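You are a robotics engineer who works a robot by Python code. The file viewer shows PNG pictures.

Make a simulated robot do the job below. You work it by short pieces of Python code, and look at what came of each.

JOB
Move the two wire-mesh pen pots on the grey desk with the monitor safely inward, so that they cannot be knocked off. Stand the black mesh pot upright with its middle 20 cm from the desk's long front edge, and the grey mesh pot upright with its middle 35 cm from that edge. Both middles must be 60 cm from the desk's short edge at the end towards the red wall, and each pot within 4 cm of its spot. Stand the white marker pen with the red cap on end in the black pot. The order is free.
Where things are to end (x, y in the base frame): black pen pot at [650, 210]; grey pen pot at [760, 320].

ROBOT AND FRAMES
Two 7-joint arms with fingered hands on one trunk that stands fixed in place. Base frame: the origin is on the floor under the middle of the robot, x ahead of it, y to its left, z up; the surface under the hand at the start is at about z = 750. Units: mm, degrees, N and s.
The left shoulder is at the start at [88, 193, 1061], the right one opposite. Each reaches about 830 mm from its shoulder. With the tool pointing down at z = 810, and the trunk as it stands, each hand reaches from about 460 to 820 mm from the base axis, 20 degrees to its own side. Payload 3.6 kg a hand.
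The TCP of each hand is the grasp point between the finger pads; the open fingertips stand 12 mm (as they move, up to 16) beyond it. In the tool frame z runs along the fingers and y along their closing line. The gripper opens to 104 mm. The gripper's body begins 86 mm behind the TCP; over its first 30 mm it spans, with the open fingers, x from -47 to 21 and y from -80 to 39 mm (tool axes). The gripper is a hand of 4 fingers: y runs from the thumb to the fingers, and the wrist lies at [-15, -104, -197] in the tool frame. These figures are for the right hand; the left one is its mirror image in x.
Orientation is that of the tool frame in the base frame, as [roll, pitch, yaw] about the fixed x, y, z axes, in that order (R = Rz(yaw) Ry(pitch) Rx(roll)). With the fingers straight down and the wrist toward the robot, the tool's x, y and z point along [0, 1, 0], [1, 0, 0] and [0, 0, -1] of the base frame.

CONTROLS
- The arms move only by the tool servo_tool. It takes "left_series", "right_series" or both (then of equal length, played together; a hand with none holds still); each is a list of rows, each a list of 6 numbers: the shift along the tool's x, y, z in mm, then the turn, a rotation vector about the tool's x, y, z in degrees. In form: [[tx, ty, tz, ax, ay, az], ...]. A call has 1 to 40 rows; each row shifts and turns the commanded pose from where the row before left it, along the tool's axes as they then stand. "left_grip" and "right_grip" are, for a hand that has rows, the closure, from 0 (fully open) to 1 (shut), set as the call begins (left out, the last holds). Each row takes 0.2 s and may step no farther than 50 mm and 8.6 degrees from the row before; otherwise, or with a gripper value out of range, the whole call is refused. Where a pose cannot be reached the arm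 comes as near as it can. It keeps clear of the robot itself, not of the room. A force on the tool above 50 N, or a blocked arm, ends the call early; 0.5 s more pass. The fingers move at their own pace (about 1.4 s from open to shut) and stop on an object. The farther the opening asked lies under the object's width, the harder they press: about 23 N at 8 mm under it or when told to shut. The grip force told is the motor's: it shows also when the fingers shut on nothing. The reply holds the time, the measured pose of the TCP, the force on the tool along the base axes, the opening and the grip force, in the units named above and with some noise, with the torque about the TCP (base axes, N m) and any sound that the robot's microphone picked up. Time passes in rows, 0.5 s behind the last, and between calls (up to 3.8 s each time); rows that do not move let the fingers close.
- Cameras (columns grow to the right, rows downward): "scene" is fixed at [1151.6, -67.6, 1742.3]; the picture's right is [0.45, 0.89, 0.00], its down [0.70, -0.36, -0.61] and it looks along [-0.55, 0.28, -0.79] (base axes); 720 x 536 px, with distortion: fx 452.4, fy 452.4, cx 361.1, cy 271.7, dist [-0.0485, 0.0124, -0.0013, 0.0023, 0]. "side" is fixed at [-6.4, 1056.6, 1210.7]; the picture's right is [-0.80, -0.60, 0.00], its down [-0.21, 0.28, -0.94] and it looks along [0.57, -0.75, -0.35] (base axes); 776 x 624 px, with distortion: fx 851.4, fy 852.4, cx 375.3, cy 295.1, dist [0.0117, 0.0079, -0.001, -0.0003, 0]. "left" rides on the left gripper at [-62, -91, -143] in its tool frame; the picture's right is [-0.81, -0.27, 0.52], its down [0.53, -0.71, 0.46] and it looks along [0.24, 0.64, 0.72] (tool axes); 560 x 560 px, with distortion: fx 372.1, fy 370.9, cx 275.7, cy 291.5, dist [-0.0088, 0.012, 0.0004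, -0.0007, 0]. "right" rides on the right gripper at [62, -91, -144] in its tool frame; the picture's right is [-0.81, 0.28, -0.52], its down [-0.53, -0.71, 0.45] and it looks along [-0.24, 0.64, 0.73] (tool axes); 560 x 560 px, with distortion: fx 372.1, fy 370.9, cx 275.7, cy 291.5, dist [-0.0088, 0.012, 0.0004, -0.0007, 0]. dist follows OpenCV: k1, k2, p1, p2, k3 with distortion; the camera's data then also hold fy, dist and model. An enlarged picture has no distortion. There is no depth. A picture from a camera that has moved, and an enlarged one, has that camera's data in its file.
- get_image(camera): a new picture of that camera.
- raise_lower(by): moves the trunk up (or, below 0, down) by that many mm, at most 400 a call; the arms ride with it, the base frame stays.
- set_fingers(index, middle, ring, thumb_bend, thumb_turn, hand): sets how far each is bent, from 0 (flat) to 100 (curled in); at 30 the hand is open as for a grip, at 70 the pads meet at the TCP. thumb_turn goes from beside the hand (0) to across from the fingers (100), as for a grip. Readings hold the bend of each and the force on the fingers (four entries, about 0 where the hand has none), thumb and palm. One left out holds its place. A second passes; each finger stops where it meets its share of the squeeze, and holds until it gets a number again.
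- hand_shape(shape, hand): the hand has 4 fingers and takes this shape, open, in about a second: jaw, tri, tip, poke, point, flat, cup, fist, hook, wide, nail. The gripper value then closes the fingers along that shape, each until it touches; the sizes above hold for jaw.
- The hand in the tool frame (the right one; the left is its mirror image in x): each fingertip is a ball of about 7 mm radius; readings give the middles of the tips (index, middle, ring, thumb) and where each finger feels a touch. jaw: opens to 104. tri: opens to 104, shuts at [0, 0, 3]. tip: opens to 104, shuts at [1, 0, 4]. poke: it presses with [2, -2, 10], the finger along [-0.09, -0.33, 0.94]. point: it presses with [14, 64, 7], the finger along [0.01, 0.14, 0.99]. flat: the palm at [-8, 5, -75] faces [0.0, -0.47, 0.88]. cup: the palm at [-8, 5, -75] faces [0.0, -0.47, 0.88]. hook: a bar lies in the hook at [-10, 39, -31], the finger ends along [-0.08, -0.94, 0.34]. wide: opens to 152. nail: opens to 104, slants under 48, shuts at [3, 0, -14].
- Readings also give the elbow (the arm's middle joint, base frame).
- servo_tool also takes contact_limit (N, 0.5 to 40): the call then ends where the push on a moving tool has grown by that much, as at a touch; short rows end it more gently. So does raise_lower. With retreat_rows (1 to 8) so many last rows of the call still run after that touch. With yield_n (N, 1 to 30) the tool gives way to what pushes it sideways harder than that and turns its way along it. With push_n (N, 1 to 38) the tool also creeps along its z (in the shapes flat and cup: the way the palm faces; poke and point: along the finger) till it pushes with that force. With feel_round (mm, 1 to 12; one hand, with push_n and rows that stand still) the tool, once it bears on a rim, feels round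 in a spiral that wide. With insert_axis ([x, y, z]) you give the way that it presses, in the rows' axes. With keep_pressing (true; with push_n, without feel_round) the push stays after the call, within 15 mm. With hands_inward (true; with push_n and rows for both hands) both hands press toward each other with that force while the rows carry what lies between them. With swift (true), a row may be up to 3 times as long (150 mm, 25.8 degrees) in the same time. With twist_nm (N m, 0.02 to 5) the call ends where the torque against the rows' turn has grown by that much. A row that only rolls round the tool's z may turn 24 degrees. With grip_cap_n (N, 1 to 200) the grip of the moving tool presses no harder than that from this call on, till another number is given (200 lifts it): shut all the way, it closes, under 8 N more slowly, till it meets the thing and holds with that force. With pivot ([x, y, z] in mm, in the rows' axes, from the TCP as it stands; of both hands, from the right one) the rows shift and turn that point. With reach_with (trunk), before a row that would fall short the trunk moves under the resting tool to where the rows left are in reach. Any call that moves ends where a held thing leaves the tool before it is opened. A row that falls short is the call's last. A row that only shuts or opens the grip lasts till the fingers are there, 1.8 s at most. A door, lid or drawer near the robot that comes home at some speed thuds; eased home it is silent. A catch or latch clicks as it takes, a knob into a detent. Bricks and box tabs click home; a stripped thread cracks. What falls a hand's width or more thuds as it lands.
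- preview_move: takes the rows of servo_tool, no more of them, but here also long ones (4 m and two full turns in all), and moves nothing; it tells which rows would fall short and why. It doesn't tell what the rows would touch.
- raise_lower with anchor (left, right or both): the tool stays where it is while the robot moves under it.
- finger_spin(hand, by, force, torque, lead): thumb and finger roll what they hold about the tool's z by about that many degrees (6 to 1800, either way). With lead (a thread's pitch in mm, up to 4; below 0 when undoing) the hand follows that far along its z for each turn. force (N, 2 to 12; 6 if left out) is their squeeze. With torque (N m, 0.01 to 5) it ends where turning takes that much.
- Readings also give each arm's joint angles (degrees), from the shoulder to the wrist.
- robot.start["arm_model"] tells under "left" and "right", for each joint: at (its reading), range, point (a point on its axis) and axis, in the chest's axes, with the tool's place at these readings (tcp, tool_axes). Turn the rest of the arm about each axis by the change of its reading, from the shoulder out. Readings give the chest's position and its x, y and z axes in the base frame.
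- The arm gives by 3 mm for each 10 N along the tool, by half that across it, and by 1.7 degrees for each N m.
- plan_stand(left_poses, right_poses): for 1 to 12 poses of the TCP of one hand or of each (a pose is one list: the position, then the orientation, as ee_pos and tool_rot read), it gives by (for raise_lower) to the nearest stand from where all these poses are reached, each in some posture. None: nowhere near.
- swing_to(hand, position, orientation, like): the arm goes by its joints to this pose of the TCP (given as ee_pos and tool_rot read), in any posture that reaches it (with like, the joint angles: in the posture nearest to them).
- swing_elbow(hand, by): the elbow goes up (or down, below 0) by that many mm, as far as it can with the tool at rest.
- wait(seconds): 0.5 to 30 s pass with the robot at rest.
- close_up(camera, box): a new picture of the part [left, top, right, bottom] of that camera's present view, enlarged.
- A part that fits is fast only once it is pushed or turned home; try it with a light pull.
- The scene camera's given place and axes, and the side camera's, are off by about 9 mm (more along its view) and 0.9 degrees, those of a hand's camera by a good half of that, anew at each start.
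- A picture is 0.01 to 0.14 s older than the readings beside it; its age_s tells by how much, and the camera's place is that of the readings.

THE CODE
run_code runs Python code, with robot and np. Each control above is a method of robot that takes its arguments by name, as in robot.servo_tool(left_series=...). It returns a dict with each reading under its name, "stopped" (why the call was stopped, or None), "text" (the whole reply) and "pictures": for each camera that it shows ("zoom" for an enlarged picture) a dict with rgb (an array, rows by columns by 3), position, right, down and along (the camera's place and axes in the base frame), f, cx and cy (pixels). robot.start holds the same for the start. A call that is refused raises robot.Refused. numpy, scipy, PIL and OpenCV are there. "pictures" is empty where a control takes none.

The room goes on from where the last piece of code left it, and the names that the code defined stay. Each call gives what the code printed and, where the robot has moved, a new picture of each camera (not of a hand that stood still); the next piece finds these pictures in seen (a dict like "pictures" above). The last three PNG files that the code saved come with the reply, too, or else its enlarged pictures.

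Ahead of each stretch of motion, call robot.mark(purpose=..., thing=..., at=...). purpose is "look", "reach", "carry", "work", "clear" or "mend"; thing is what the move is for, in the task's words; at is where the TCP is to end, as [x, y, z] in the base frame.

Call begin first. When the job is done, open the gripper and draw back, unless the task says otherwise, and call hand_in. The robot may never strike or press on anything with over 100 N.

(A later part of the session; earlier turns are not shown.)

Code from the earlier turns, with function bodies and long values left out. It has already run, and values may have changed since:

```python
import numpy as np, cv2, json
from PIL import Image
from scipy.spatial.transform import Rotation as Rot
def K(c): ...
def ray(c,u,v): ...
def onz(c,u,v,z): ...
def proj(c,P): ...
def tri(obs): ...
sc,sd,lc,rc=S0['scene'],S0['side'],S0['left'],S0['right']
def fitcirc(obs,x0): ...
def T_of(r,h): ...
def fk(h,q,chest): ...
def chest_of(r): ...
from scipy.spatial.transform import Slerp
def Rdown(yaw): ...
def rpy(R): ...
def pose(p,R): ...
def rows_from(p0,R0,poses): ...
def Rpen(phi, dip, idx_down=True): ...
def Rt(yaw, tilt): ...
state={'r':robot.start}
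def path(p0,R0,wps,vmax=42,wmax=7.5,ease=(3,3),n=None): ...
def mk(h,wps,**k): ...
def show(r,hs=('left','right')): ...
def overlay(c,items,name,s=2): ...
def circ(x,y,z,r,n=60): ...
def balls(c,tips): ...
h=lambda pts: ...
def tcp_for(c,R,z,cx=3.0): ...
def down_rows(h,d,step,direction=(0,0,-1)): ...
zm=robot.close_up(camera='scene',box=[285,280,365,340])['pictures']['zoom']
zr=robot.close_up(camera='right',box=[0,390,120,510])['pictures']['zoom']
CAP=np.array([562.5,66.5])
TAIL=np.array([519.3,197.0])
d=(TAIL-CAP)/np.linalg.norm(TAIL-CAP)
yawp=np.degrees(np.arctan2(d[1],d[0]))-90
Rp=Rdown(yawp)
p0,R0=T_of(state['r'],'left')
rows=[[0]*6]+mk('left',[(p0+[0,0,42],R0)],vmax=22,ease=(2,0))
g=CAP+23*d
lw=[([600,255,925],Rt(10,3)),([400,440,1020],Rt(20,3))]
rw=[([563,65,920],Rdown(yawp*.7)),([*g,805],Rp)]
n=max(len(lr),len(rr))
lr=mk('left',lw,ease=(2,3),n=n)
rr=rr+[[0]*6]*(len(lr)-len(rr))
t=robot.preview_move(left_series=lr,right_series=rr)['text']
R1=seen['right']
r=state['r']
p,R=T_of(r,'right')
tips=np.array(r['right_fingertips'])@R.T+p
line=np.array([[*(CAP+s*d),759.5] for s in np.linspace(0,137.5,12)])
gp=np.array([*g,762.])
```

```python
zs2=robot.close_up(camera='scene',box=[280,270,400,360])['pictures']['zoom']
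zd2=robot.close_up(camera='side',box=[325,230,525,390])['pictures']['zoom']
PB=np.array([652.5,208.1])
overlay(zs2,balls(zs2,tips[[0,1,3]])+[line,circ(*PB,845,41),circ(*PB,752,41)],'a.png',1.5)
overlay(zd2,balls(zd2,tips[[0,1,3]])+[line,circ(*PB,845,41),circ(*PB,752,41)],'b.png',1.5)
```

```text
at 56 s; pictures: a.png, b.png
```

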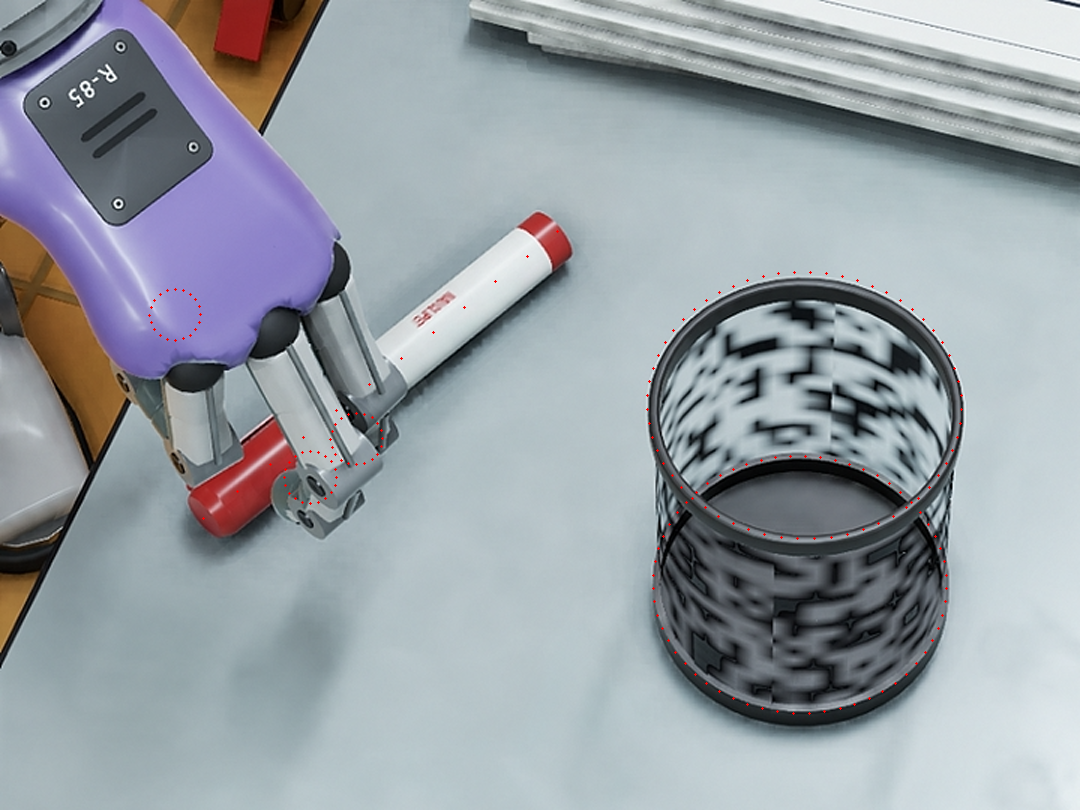

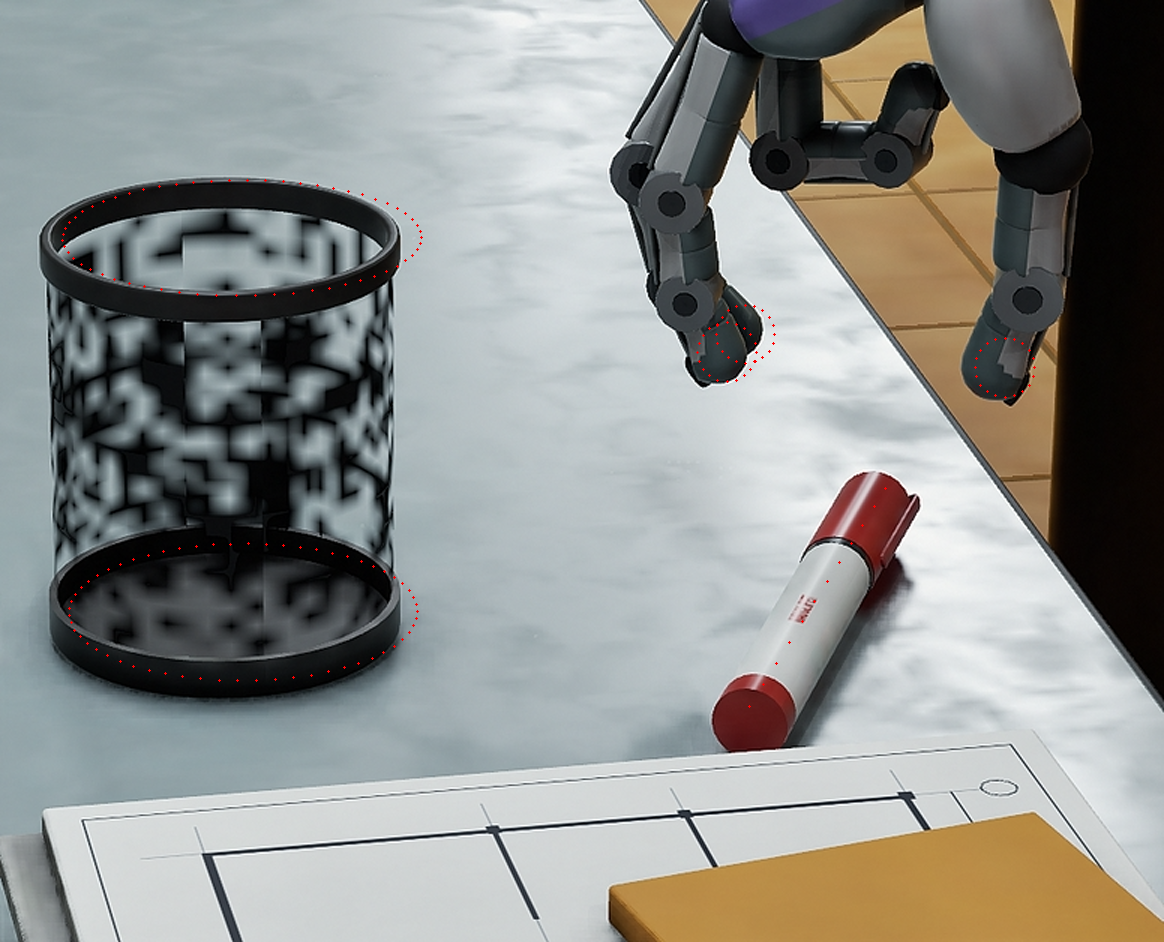

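```python
CAP=np.array([560.5,69.0]);g=CAP+23*d;gp=np.array([*g,762.]);PB=np.array([652.8,207.5])
def penplan(phi,dip,off=15,Lg=114.5):
    Rv=Rpen(phi,dip);ax=Rv[:,0];zh=np.array([np.cos(np.radians(phi)),np.sin(np.radians(phi)),0])
    end=np.array([*PB,756.])-off*zh-Lg*ax
    return Rv,ax,zh,end
for dip in (17,24):
  for phi in (-30,-24,-18,-12,-5,5,15):
    Rv,ax,zh,end=penplan(phi,dip,off=15 if dip==17 else 20)
    Rm=Slerp([0,1],Rot.from_matrix([Rp,Rv]))(0.55).as_matrix()
    seq=[(gp,Rp),(gp+[0,0,50],Rp),([600,120,930],Rm),(end-125*ax,Rv),(end-60*ax,Rv),(end,Rv),(end-8*ax,Rv),(end-35*zh+[0,0,60],Rv)]
    print(dip,phi,robot.preview_move(right_series=rows_from(p,R,seq))['text'].split('\n')[0][:170])
```

```text
17 -30 every row is in reach
17 -24 every row is in reach
17 -18 every row is in reach
17 -12 every row is in reach
17 -5 right hand would fall short: row 5, 6, 7, 8 (row 5: joint 5 at its end (1 is at the shoulder); short by 29.0 mm and 0.0 degrees; another posture of the arm reaches the la
17 5 right hand would fall short: row 5, 6, 7, 8 (row 5: joint 5, 7 at its end (1 is at the shoulder); short by 28.0 mm and 0.0 degrees; another posture of the arm reaches the
17 15 right hand would fall short: row 5, 6, 7, 8 (row 5: joint 5, 7 at its end (1 is at the shoulder); short by 23.0 mm and 1.0 degrees; another posture of the arm reaches the
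24 -30 every row is in reach
24 -24 every row is in reach
24 -18 every row is in reach
24 -12 every row is in reach
24 -5 right hand would fall short: row 6, 7 (row 6: joint 5 at its end (1 is at the shoulder); short by 20.0 mm and 0.0 degrees; another posture of the arm reaches the last pos
24 5 right hand would fall short: row 6 (row 6: joint 5, 7 at its end (1 is at the shoulder); short by 10.0 mm and 0.0 degrees; another posture of the arm reaches the last pos
24 15 every row is in reach
at 59 s; pictures: scene, side
```

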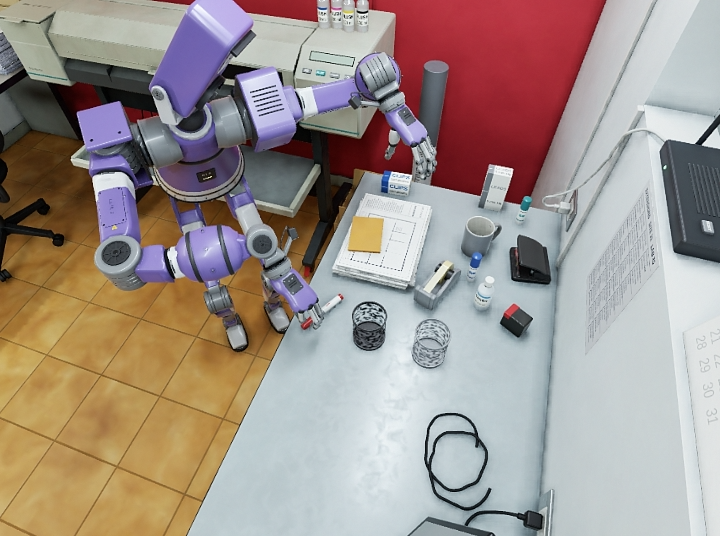

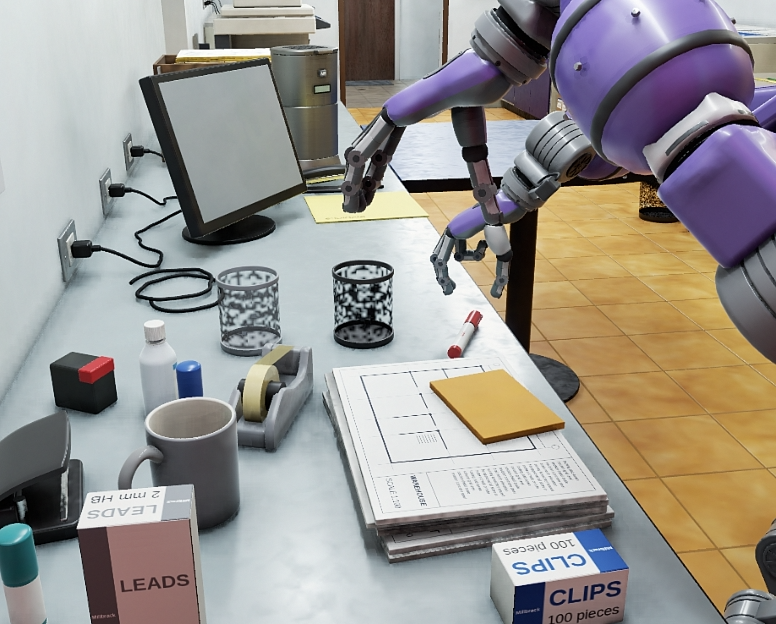

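```python
p,R=T_of(state['r'],'right')
poses=[(p+(np.array([*g,772.])-p)*k/7,Rp) for k in range(1,8)]+[(np.array([*g,z]),Rp) for z in (768.5,765.5,763,761,759,757.5)]
rows=rows_from(p,R,poses)+[[0,0,-1.2,0,0,0]]
robot.mark(purpose='reach',thing='white marker pen with the red cap',at=gp.tolist())
r=robot.servo_tool(right_series=rows,contact_limit=2.0,retreat_rows=1);show(r,['right']);print(r.get('right_touch'))
zd3=robot.close_up(camera='side',box=[410,270,540,375])['pictures']['zoom']
```

```text
t 62.8 stopped None
right {'ee_pos': [552.6, 89.7, 763.1], 'tool_rot': [179.9, 0.5, 108.2], 'ft_force': [-0.2, -0.5, -1.0], 'moment': [0.01, 0.01, 0.0], 'width': 50.0, 'grasp_force': 0.1, 'finger forces': [0.1, 0.0, 0.0, 0.1, 0.0, 0.0], 'fingertips': [[7.9, 32.7, 3.7], [-8.7, 32.3, 4.7], [-25.0, -6.5, -54.7], [-0.9, -32.7, 2.8]], 'joint angles': [109.7, 13.2, -91.2, 94.3, -139.6, 71.9, -109.8], 'elbow': [384.4, -234.4, 985.2]}
chest [72.0, 0.6, 1077.0] []
None
at 63 s; pictures: scene, right, side, 108_zoom.png
```

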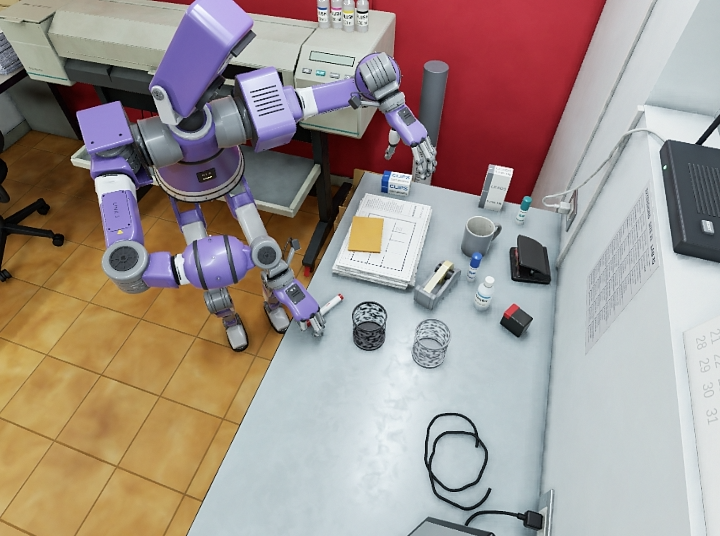

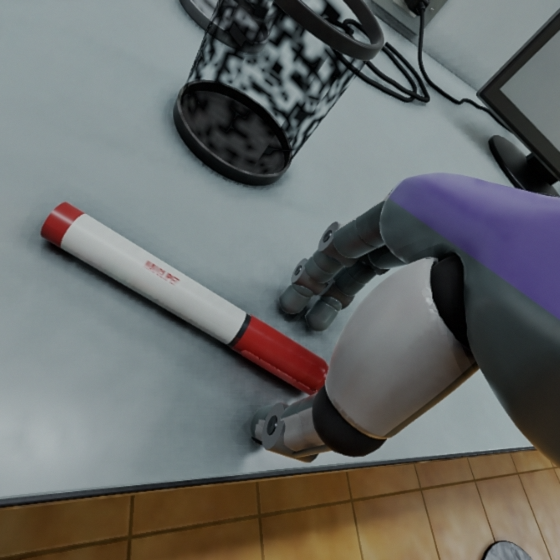

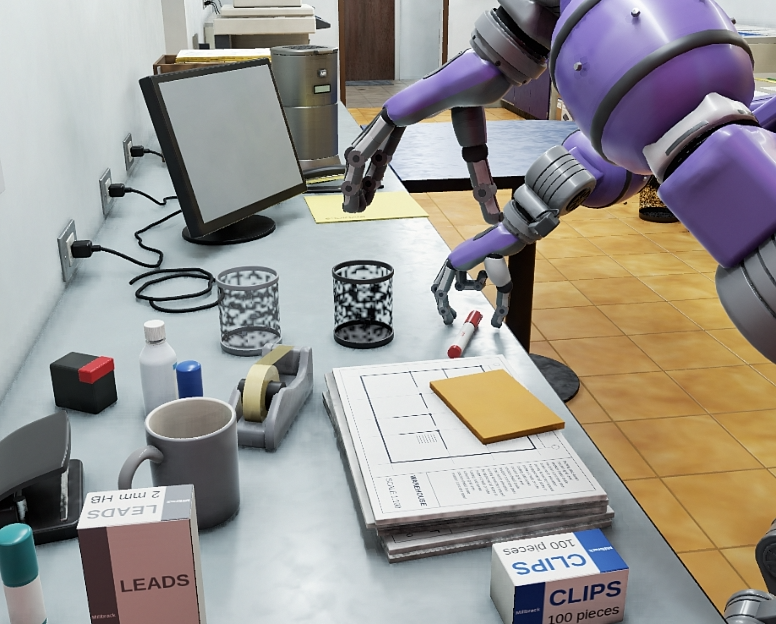

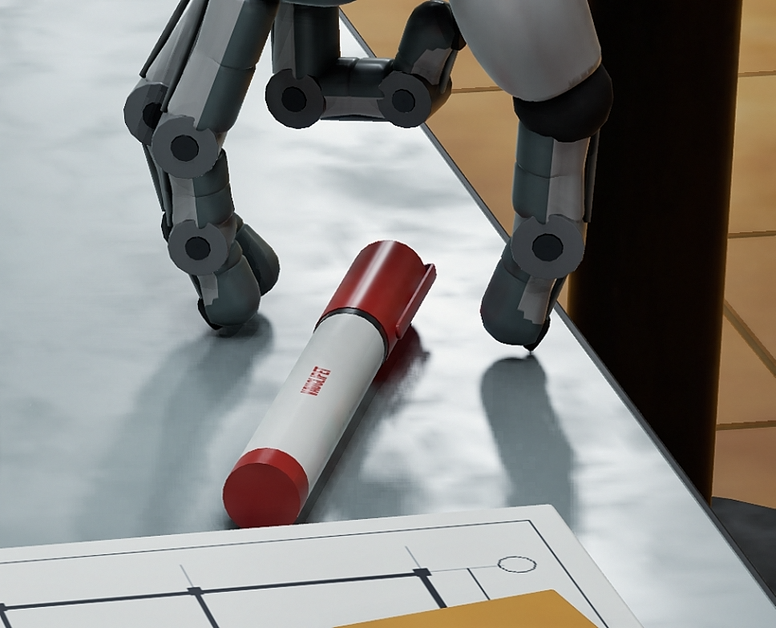

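```python
print(state['r']['text'][:300])
r=robot.servo_tool(right_series=[[0]*6],right_grip=1,grip_cap_n=10);show(r,['right']);print(r.get('right_touch'))
zd3=robot.close_up(camera='side',box=[410,270,540,375])['pictures']['zoom']
zr3=robot.close_up(camera='right',box=[180,250,380,450])['pictures']['zoom']
```

```text
time: 62.8
left_ee_pos: [400.4, 440.5, 1022.0]
left_tool_rot: [176.8, 0.0, 109.8]
left_ft_force: [-0.4, -0.4, -0.5]
left_moment: [0.0, 0.02, -0.04]
left_width: 97.5
left_grasp_force: 0.0
left_shape: jaw
left_bend: [30.0, 30.0, 30.0, 13.0, 97.0]
left_finger forces: [0.0, 0.1, 0.0, 0.0, 0.0, 0.1]
left
t 67.0 stopped None
right {'ee_pos': [552.7, 89.7, 763.1], 'tool_rot': [179.9, 0.5, 108.2], 'ft_force': [0.0, 0.7, -0.1], 'moment': [0.01, 0.0, -0.04], 'width': 12.8, 'grasp_force': 10.0, 'finger forces': [5.2, 3.8, 0.0, 0.1, 8.8, 0.0], 'fingertips': [[8.4, 9.9, 3.6], [-8.0, 11.5, 3.1], [-25.3, -7.0, -59.7], [0.3, -15.1, 2.2]], 'joint angles': [109.7, 13.2, -91.2, 94.3, -139.5, 71.9, -109.8], 'elbow': [384.4, -234.4, 985.2]}
chest [72.0, 0.6, 1077.0] []
[[9.4, 5.9, 3.4], [-9.5, 7.1, 2.4], None, [-0.6, -10.9, 0.9]]
at 67 s; pictures: scene, right, side, 111_zoom.png, 112_zoom.png
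```

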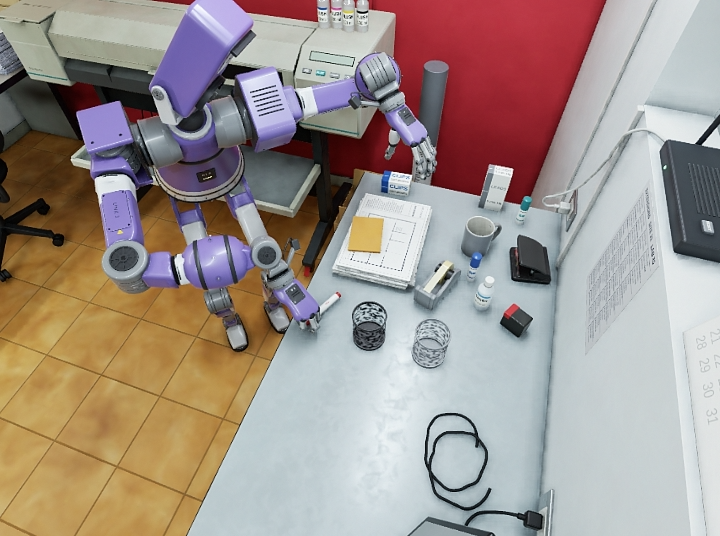

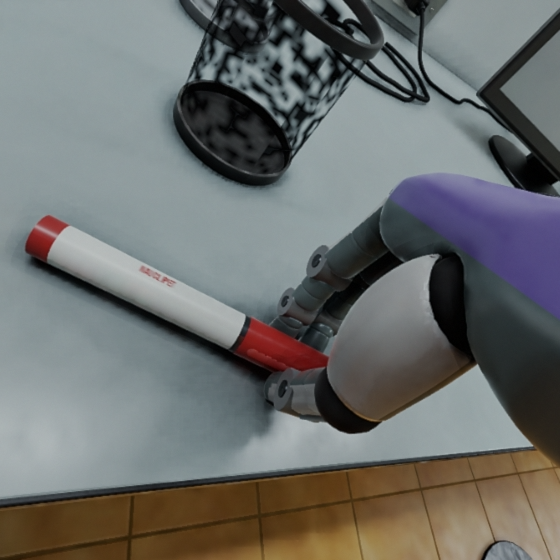

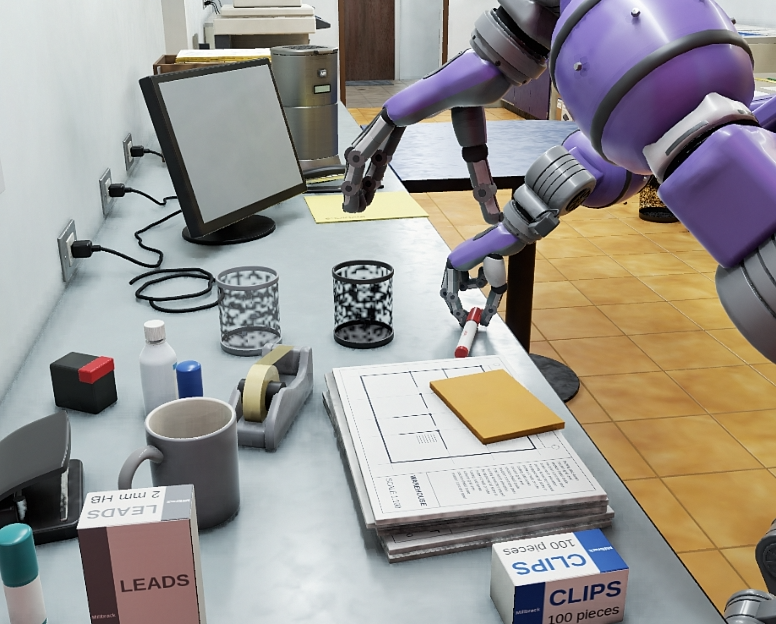

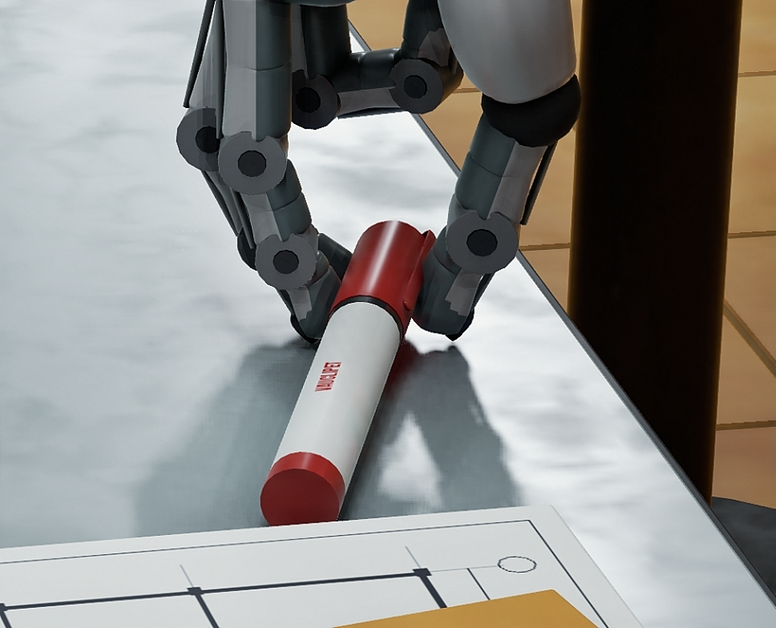

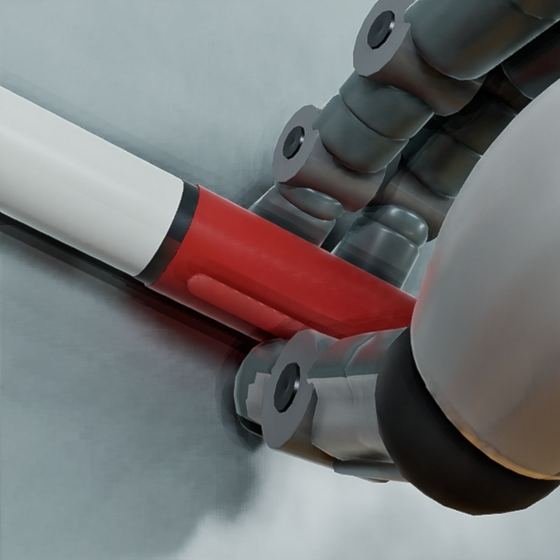

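```python
p,R=T_of(state['r'],'right')
tail_t=R.T@(onz(zd3,301,494,757)-p); print('tail in tool (side)',tail_t, 'right cam',R.T@(onz(seen['right'],36,236,759)-p))
tail_t=np.array([116,-9,4.])
Rv,ax,zh,end=penplan(-22,20,off=17)
pre=np.array([*PB,872.])+12*zh-Rv@tail_t
sl=Slerp([0,1],Rot.from_matrix([R,Rv]))
wps=[(p+[0,0,45],R),([572,105,880],sl(0.25).as_matrix()),([630,150,965],sl(0.65).as_matrix()),(pre,Rv)]
ps=path(p,R,wps,vmax=32,wmax=6.5,ease=(4,3))
for q,S in ps:
    t_=q+S@tail_t; print(q,t_,round(np.linalg.norm(t_[:2]-PB)))
rows=rows_from(p,R,ps)
t=robot.preview_move(right_series=rows+rows_from(pre,Rv,[(pre+60*ax,Rv),(pre+125*ax,Rv),(pre+125*ax-35*zh+[0,0,60],Rv)]))['text'];print(len(rows),t)
if t.startswith('every'):
    robot.mark(purpose='carry',thing='white marker pen with the red cap',at=end.tolist())
    r=robot.servo_tool(right_series=rows);show(r,['right']);print(r.get('right_touch'))
```

```text
tail in tool (side) [111.3  -6.9   5.1] right cam [116.1  -7.2   3.1]
[552.7  89.7 771. ] [507.9 197.1 765.9] 145
[552.7  89.7 786.7] [507.9 197.1 781.7] 145
[552.7  89.7 810. ] [507.5 196.8 804.2] 146
[555.8  92.2 834.6] [505.2 195.8 818.3] 148
[562.5  97.5 856.4] [507.5 196.5 829.6] 146
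[570.5 103.8 876.3] [512.  197.3 839.1] 141
[578.7 110.3 895.7] [517.7 197.4 848.3] 136
[588.5 118.1 915.5] [526.1 198.  858.3] 127
[599.7 126.9 934.3] [536.9 198.8 867.6] 116
[611.8 136.3 950.3] [549.7 199.7 874.8] 103
[624.5 145.9 961.8] [564.2 200.2 878.3] 89
[637.7 155.5 968.4] [580.2 200.3 877.6] 73
[651.9 165.5 973.9] [598.3 200.5 876.6] 55
[667.2 175.9 978.3] [618.4 200.9 875.6] 35
[683.5 186.7 981.3] [640.3 201.7 874.2] 14
[694.8 194.1 982.2] [655.9 202.5 872.9] 6
[700.6 197.9 982.4] [663.9 203.  872. ] 12
17 every row is in reach
right fingertips at the last pose, as now bent (base frame): [[632.0, 236.0, 916.0], [639.0, 234.0, 933.0], [578.0, 241.0, 972.0], [625.0, 211.0, 925.0]]
t 73.1 stopped None
right {'ee_pos': [700.4, 197.2, 983.7], 'tool_rot': [179.2, 69.8, 157.4], 'ft_force': [-0.1, -0.1, 0.1], 'moment': [0.0, -0.03, 0.0], 'width': 11.9, 'grasp_force': 9.9, 'finger forces': [5.5, 3.5, 0.0, 0.0, 8.6, 0.0], 'fingertips': [[8.4, 9.9, 3.6], [-9.6, 10.0, 2.7], [-24.5, -3.9, -64.7], [0.7, -16.2, 3.1]], 'joint angles': [134.0, -12.5, -103.5, 62.8, -151.9, 54.8, -166.9], 'elbow': [385.8, -98.9, 1101.9]}
chest [71.5, 0.4, 1074.1] []
[[9.5, 6.5, 2.4], [-8.6, 6.7, 1.6], None, [0.9, -11.0, 0.8]]
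at 73 s; pictures: scene, right, side
```

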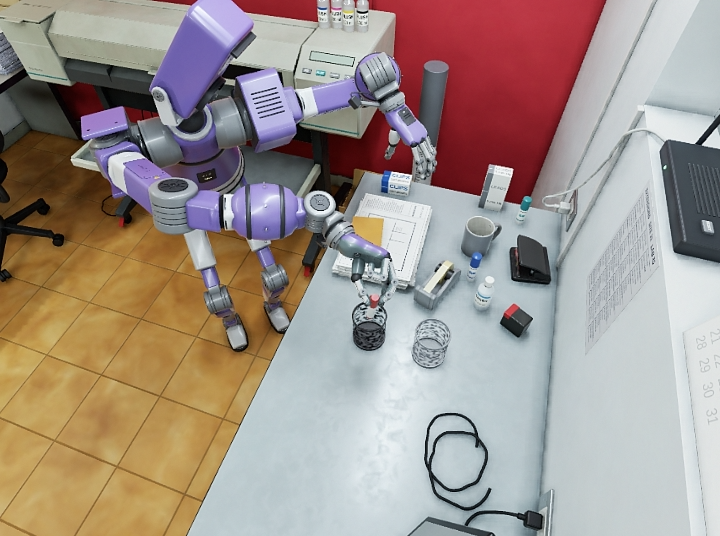

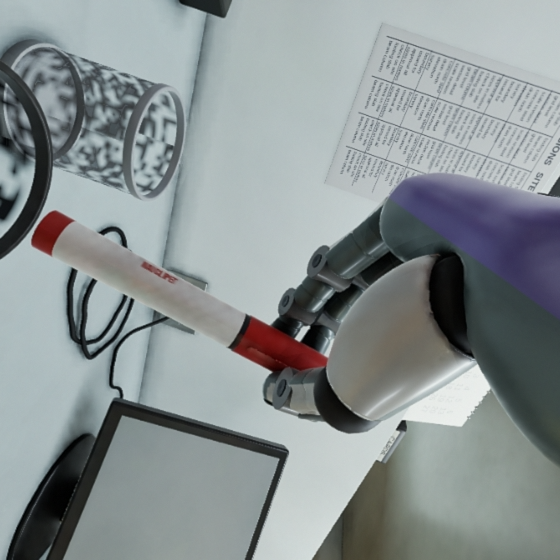

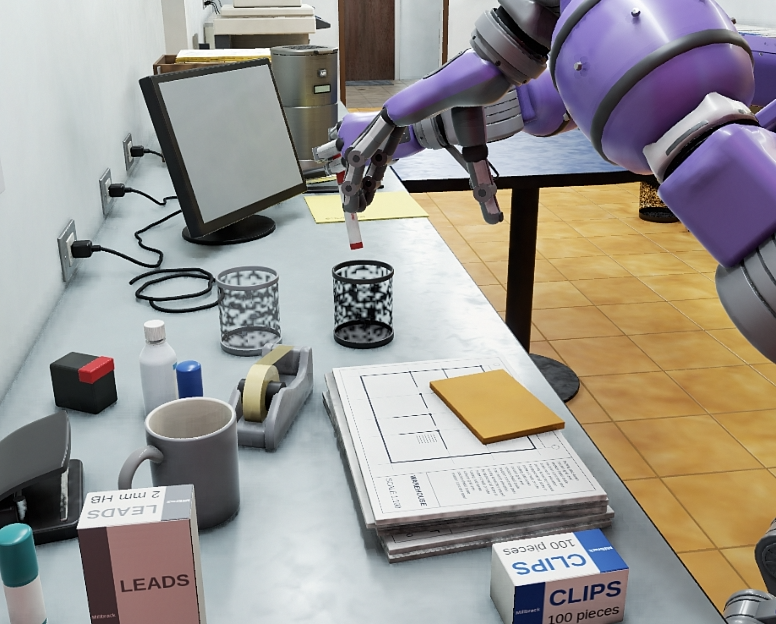

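```python
p,R=T_of(state['r'],'right');tail_t=np.array([114.5,-7,3.5])
print('tail now',p+R@tail_t, 'tri',tri([(seen['side'],357,247),(seen['right'],42,231)]))
endT=np.array([*PB,756.])-14*zh-Rv@tail_t
u=(endT-p)/np.linalg.norm(endT-p)
rows=mk('right',[(endT-14*u,Rv)],vmax=22,ease=(2,3))
t=robot.preview_move(right_series=rows)['text'];print(len(rows),endT,t)
if t.startswith('every'):
    r=robot.servo_tool(right_series=rows);show(r,['right'])
    if r['stopped'] is None and np.linalg.norm(r['right_ft_force'])<2:
        r=robot.servo_tool(right_series=down_rows('right',r['right_ee_pos'][2]-endT[2]+2,2.2,direction=u),contact_limit=1.2);show(r,['right']);print(r['text'][:200])
zd4=robot.close_up(camera='side',box=[280,210,460,355])['pictures']['zoom']
zs4=robot.close_up(camera='scene',box=[315,265,435,355])['pictures']['zoom']
```

```text
tail now [664.3 204.7 875. ] tri (array([666.3, 210.7, 874.2]), [0.1, 0.1])
7 [675.7 205.8 864.8] every row is in reach
right fingertips at the last pose, as now bent (base frame): [[683.0, 214.0, 868.0], [688.0, 213.0, 885.0], [628.0, 221.0, 923.0], [675.0, 189.0, 877.0]]
t 77.0 stopped None
right {'ee_pos': [677.3, 206.4, 879.0], 'tool_rot': [-179.6, 69.8, 158.5], 'ft_force': [0.4, -0.2, 0.1], 'moment': [-0.01, 0.0, -0.03], 'width': 11.8, 'grasp_force': 10.0, 'finger forces': [5.2, 3.8, 0.0, 0.0, 8.7, 0.0], 'fingertips': [[8.4, 9.9, 3.6], [-9.6, 10.0, 2.7], [-24.5, -3.9, -64.7], [0.6, -15.0, 2.6]], 'joint angles': [122.3, -14.9, -109.9, 62.7, -165.0, 57.0, -156.1], 'elbow': [380.4, -86.9, 1045.9]}
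chest [70.3, -0.3, 1079.0] []
t 79.0 stopped stopped in row 7 (right hand): the force on the tool changed by as much as was asked; the commanded pose now lies on the row's line, as far along as the tool got
right {'ee_pos': [677.0, 207.1, 866.6], 'tool_rot': [-179.6, 69.8, 158.5], 'ft_force': [0.1, -0.4, 0.5], 'moment': [0.01, 0.01, 0.01], 'width': 11.8, 'grasp_force': 9.9, 'finger forces': [5.4, 3.9, 0.1, 0.0, 8.7, 0.0], 'fingertips': [[8.4, 9.9, 3.6], [-9.6, 10.0, 2.7], [-24.5, -3.9, -64.7], [0.6, -15.0, 2.6]], 'joint angles': [122.2, -15.8, -112.6, 61.8, -164.9, 56.5, -153.6], 'elbow': [376.8, -82.0, 1042.6]}
chest [70.3, -0.3, 1079.0] []
time: 79.0
left_ee_pos: [400.3, 440.5, 1022.0]
left_tool_rot: [176.8, 0.0, 109.8]
left_ft_force: [0.4, 1.1, 0.3]
left_moment: [0.0, 0.0, -0.01]
left_width: 97.5
left_grasp_force: 0.0
left_shape: jaw
l
at 79 s; pictures: scene, right, side, 120_zoom.png, 121_zoom.png
```

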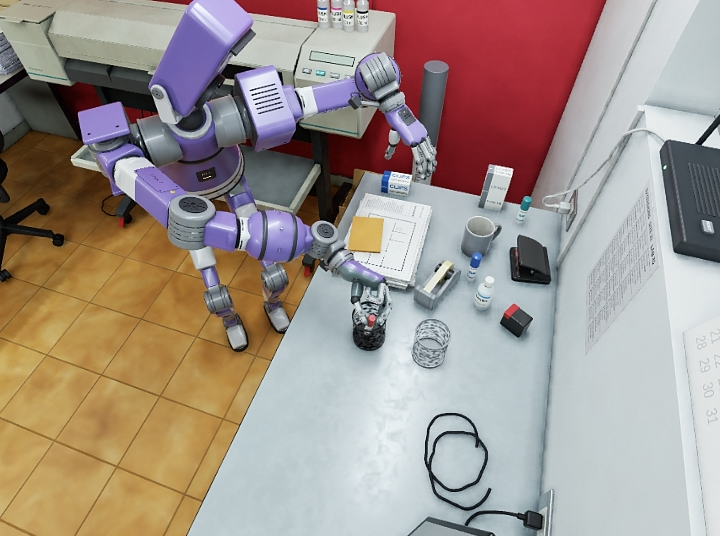

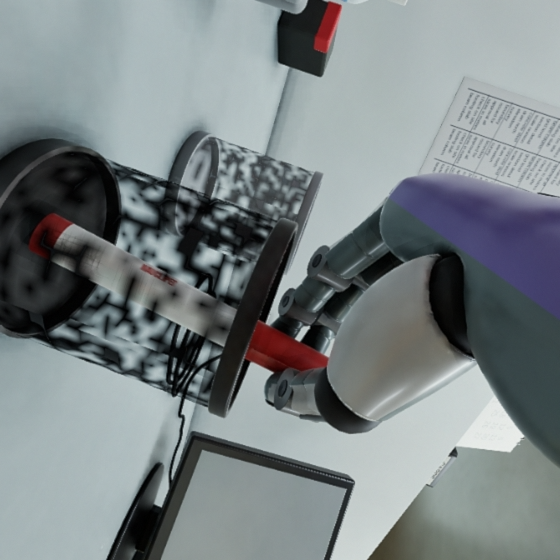

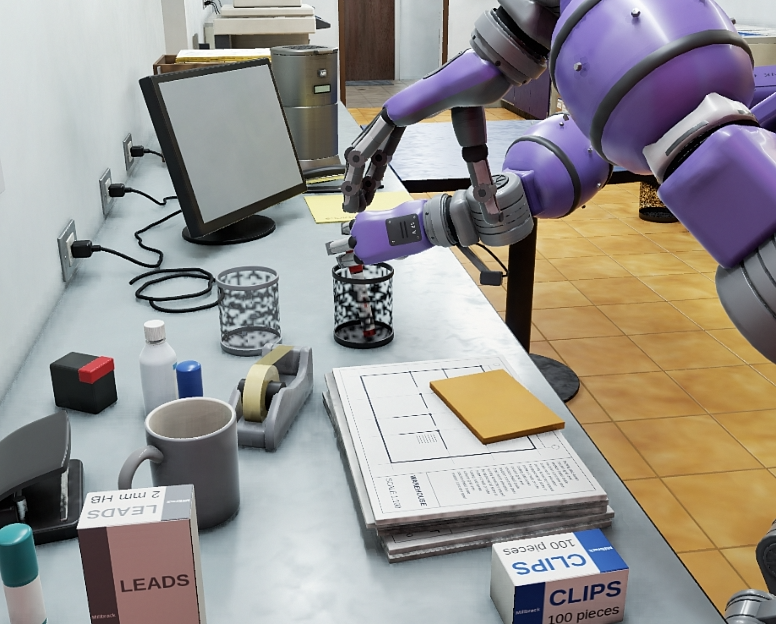

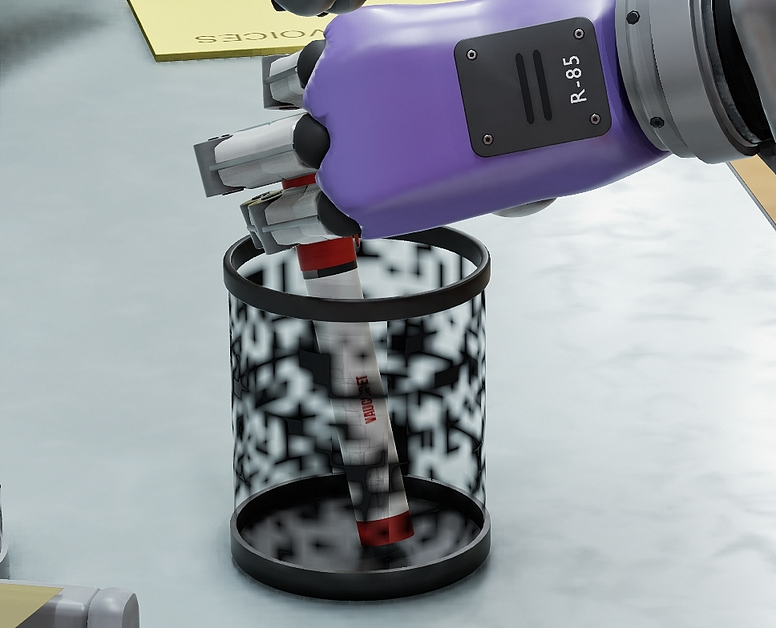

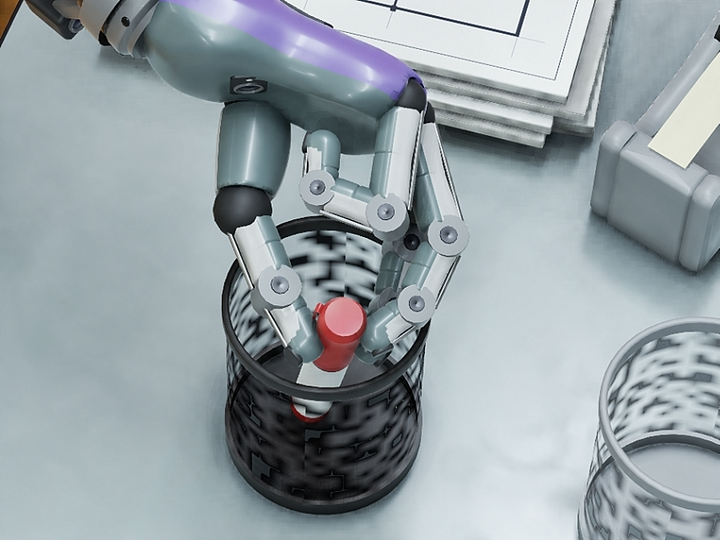

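```python
p,R=T_of(state['r'],'right')
fin=np.array([575,60,1020.]);sl=Slerp([0,1],Rot.from_matrix([R,Rdown(10)]))
w1=(p-18*zh+[0,0,36],R)
rows1=[[0]*6]+mk('right',[w1],vmax=20,ease=(2,0))
rows2=rows_from(w1[0],R,path(w1[0],R,[([630,175,960],sl(0.3).as_matrix()),(fin,sl(0.75).as_matrix())],vmax=36,wmax=7.5,ease=(2,3)))
t=robot.preview_move(right_series=rows1+rows2)['text'];print(len(rows1),len(rows2),t)
if t.startswith('every'):
    robot.mark(purpose='clear',thing='white marker pen with the red cap',at=fin.tolist())
    r=robot.servo_tool(right_series=rows1,right_grip=0.62);show(r,['right'])
    if r['stopped'] is None and max(r['right_finger forces'])<0.6:
        r=robot.servo_tool(right_series=rows2,right_grip=0,grip_cap_n=200);show(r,['right'])
zd5=robot.close_up(camera='side',box=[200,215,420,385])['pictures']['zoom']
zs5=robot.close_up(camera='scene',box=[335,275,475,380])['pictures']['zoom']
```

```text
4 11 every row is in reach
right fingertips at the last pose, as now bent (base frame): [[581.0, 70.0, 1015.0], [588.0, 55.0, 1021.0], [564.0, 49.0, 1088.0], [560.0, 52.0, 1015.0]]
t 83.5 stopped None
right {'ee_pos': [658.8, 212.5, 902.7], 'tool_rot': [-179.6, 69.8, 158.5], 'ft_force': [0.1, 0.0, 0.0], 'moment': [-0.01, -0.02, 0.02], 'width': 38.4, 'grasp_force': 0.1, 'finger forces': [0.0, 0.1, 0.0, 0.0, 0.0, 0.0], 'fingertips': [[9.2, 27.1, 4.9], [-9.5, 26.9, 3.7], [-25.3, -5.9, -55.6], [-0.3, -28.6, 3.1]], 'joint angles': [124.2, -14.5, -107.0, 67.6, -163.4, 61.5, -158.2], 'elbow': [382.9, -86.7, 1060.1]}
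chest [71.0, 1.0, 1080.5] []
t 86.3 stopped None
right {'ee_pos': [573.8, 59.4, 1019.2], 'tool_rot': [172.4, 16.7, 111.9], 'ft_force': [0.3, 0.0, -0.3], 'moment': [-0.04, 0.0, 0.01], 'width': 103.5, 'grasp_force': 0.0, 'finger forces': [0.0, 0.0, 0.0, 0.1, 0.0, 0.0], 'fingertips': [[9.0, 58.1, 2.9], [-8.1, 58.8, 3.9], [-25.3, -5.9, -55.6], [-0.1, -60.3, 2.7]], 'joint angles': [137.0, 12.4, -79.1, 95.6, -122.5, 91.2, -128.6], 'elbow': [391.8, -228.1, 1130.7]}
chest [71.5, -0.1, 1071.2] []
at 86 s; pictures: scene, right, side, 126_zoom.png, 127_zoom.png
```

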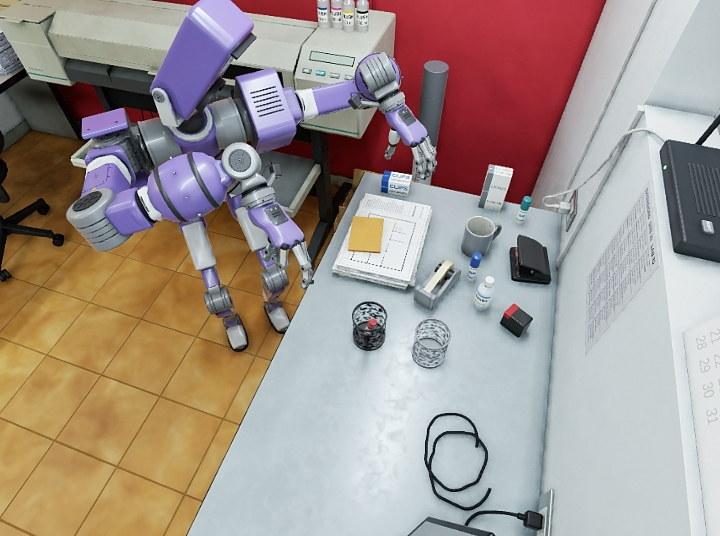

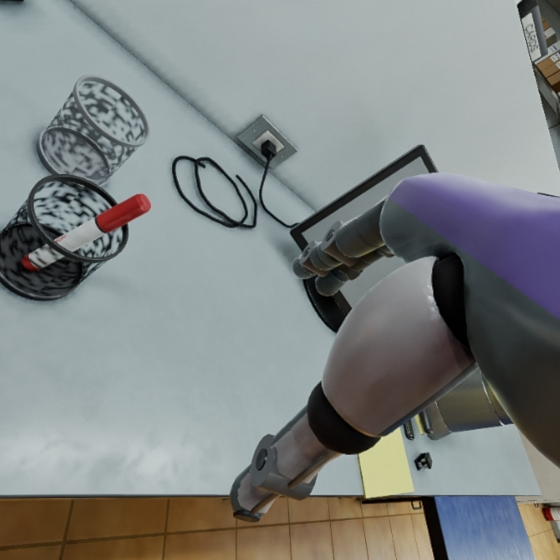

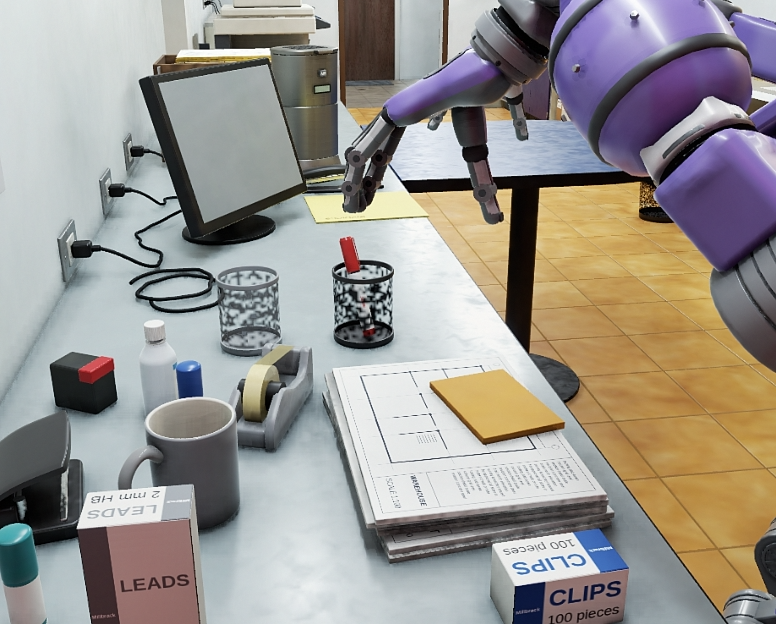

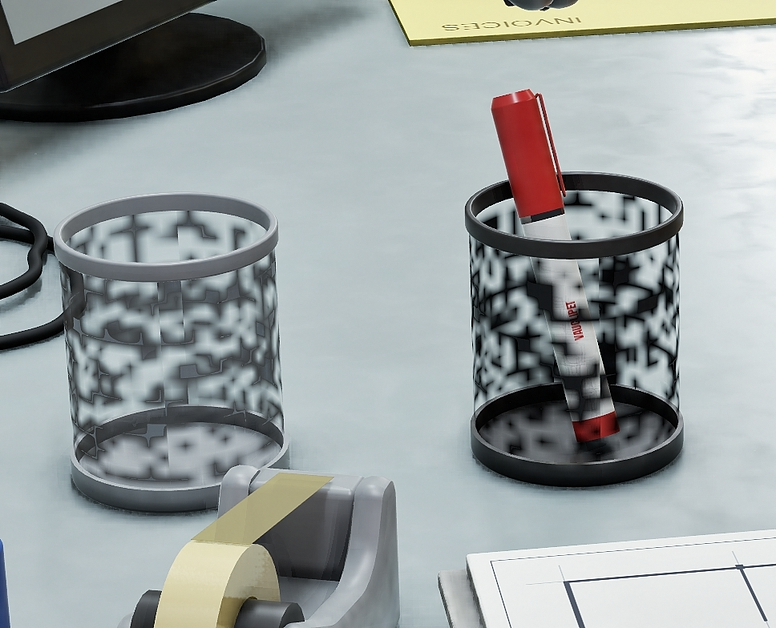

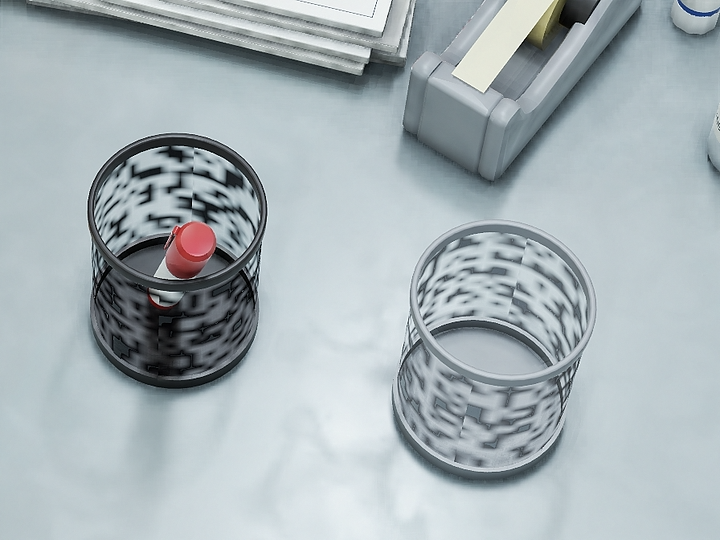

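```python
for nm,a,b in (('black',(177,207),(574,207)),('grey',(503,298),(166,228))):
    P,e=tri([(zs5,*a),(zd5,*b)]);print(nm,P,e,'from front edge',round((P[0]+P[1]-575)/1.414),'from short edge',round((401-P[1]+P[0])/1.414))
now=robot.get_image(camera='scene')['pictures']['scene']['rgb']
Image.fromarray(np.hstack([sc['rgb'][140:390,290:580],now[140:390,290:580]])).resize((1450,625),Image.BICUBIC).save('a.png')
```

```text
black [655.8 208.8 844.8] [2.0, 2.0] from front edge 205 from short edge 600
grey [763.1 316.9 843.4] [2.3, 2.3] from front edge 357 from short edge 599
at 88 s; pictures: a.png
```

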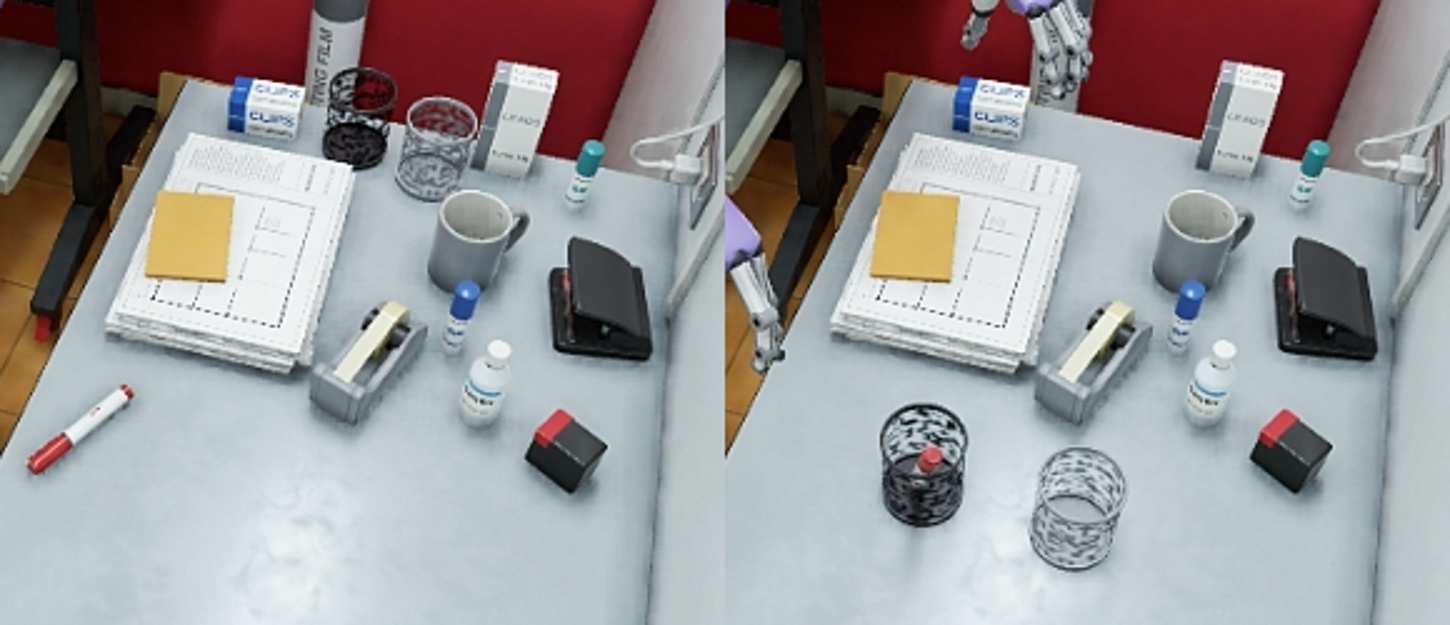

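Request:
hand_in()

```text
Handed in.
```

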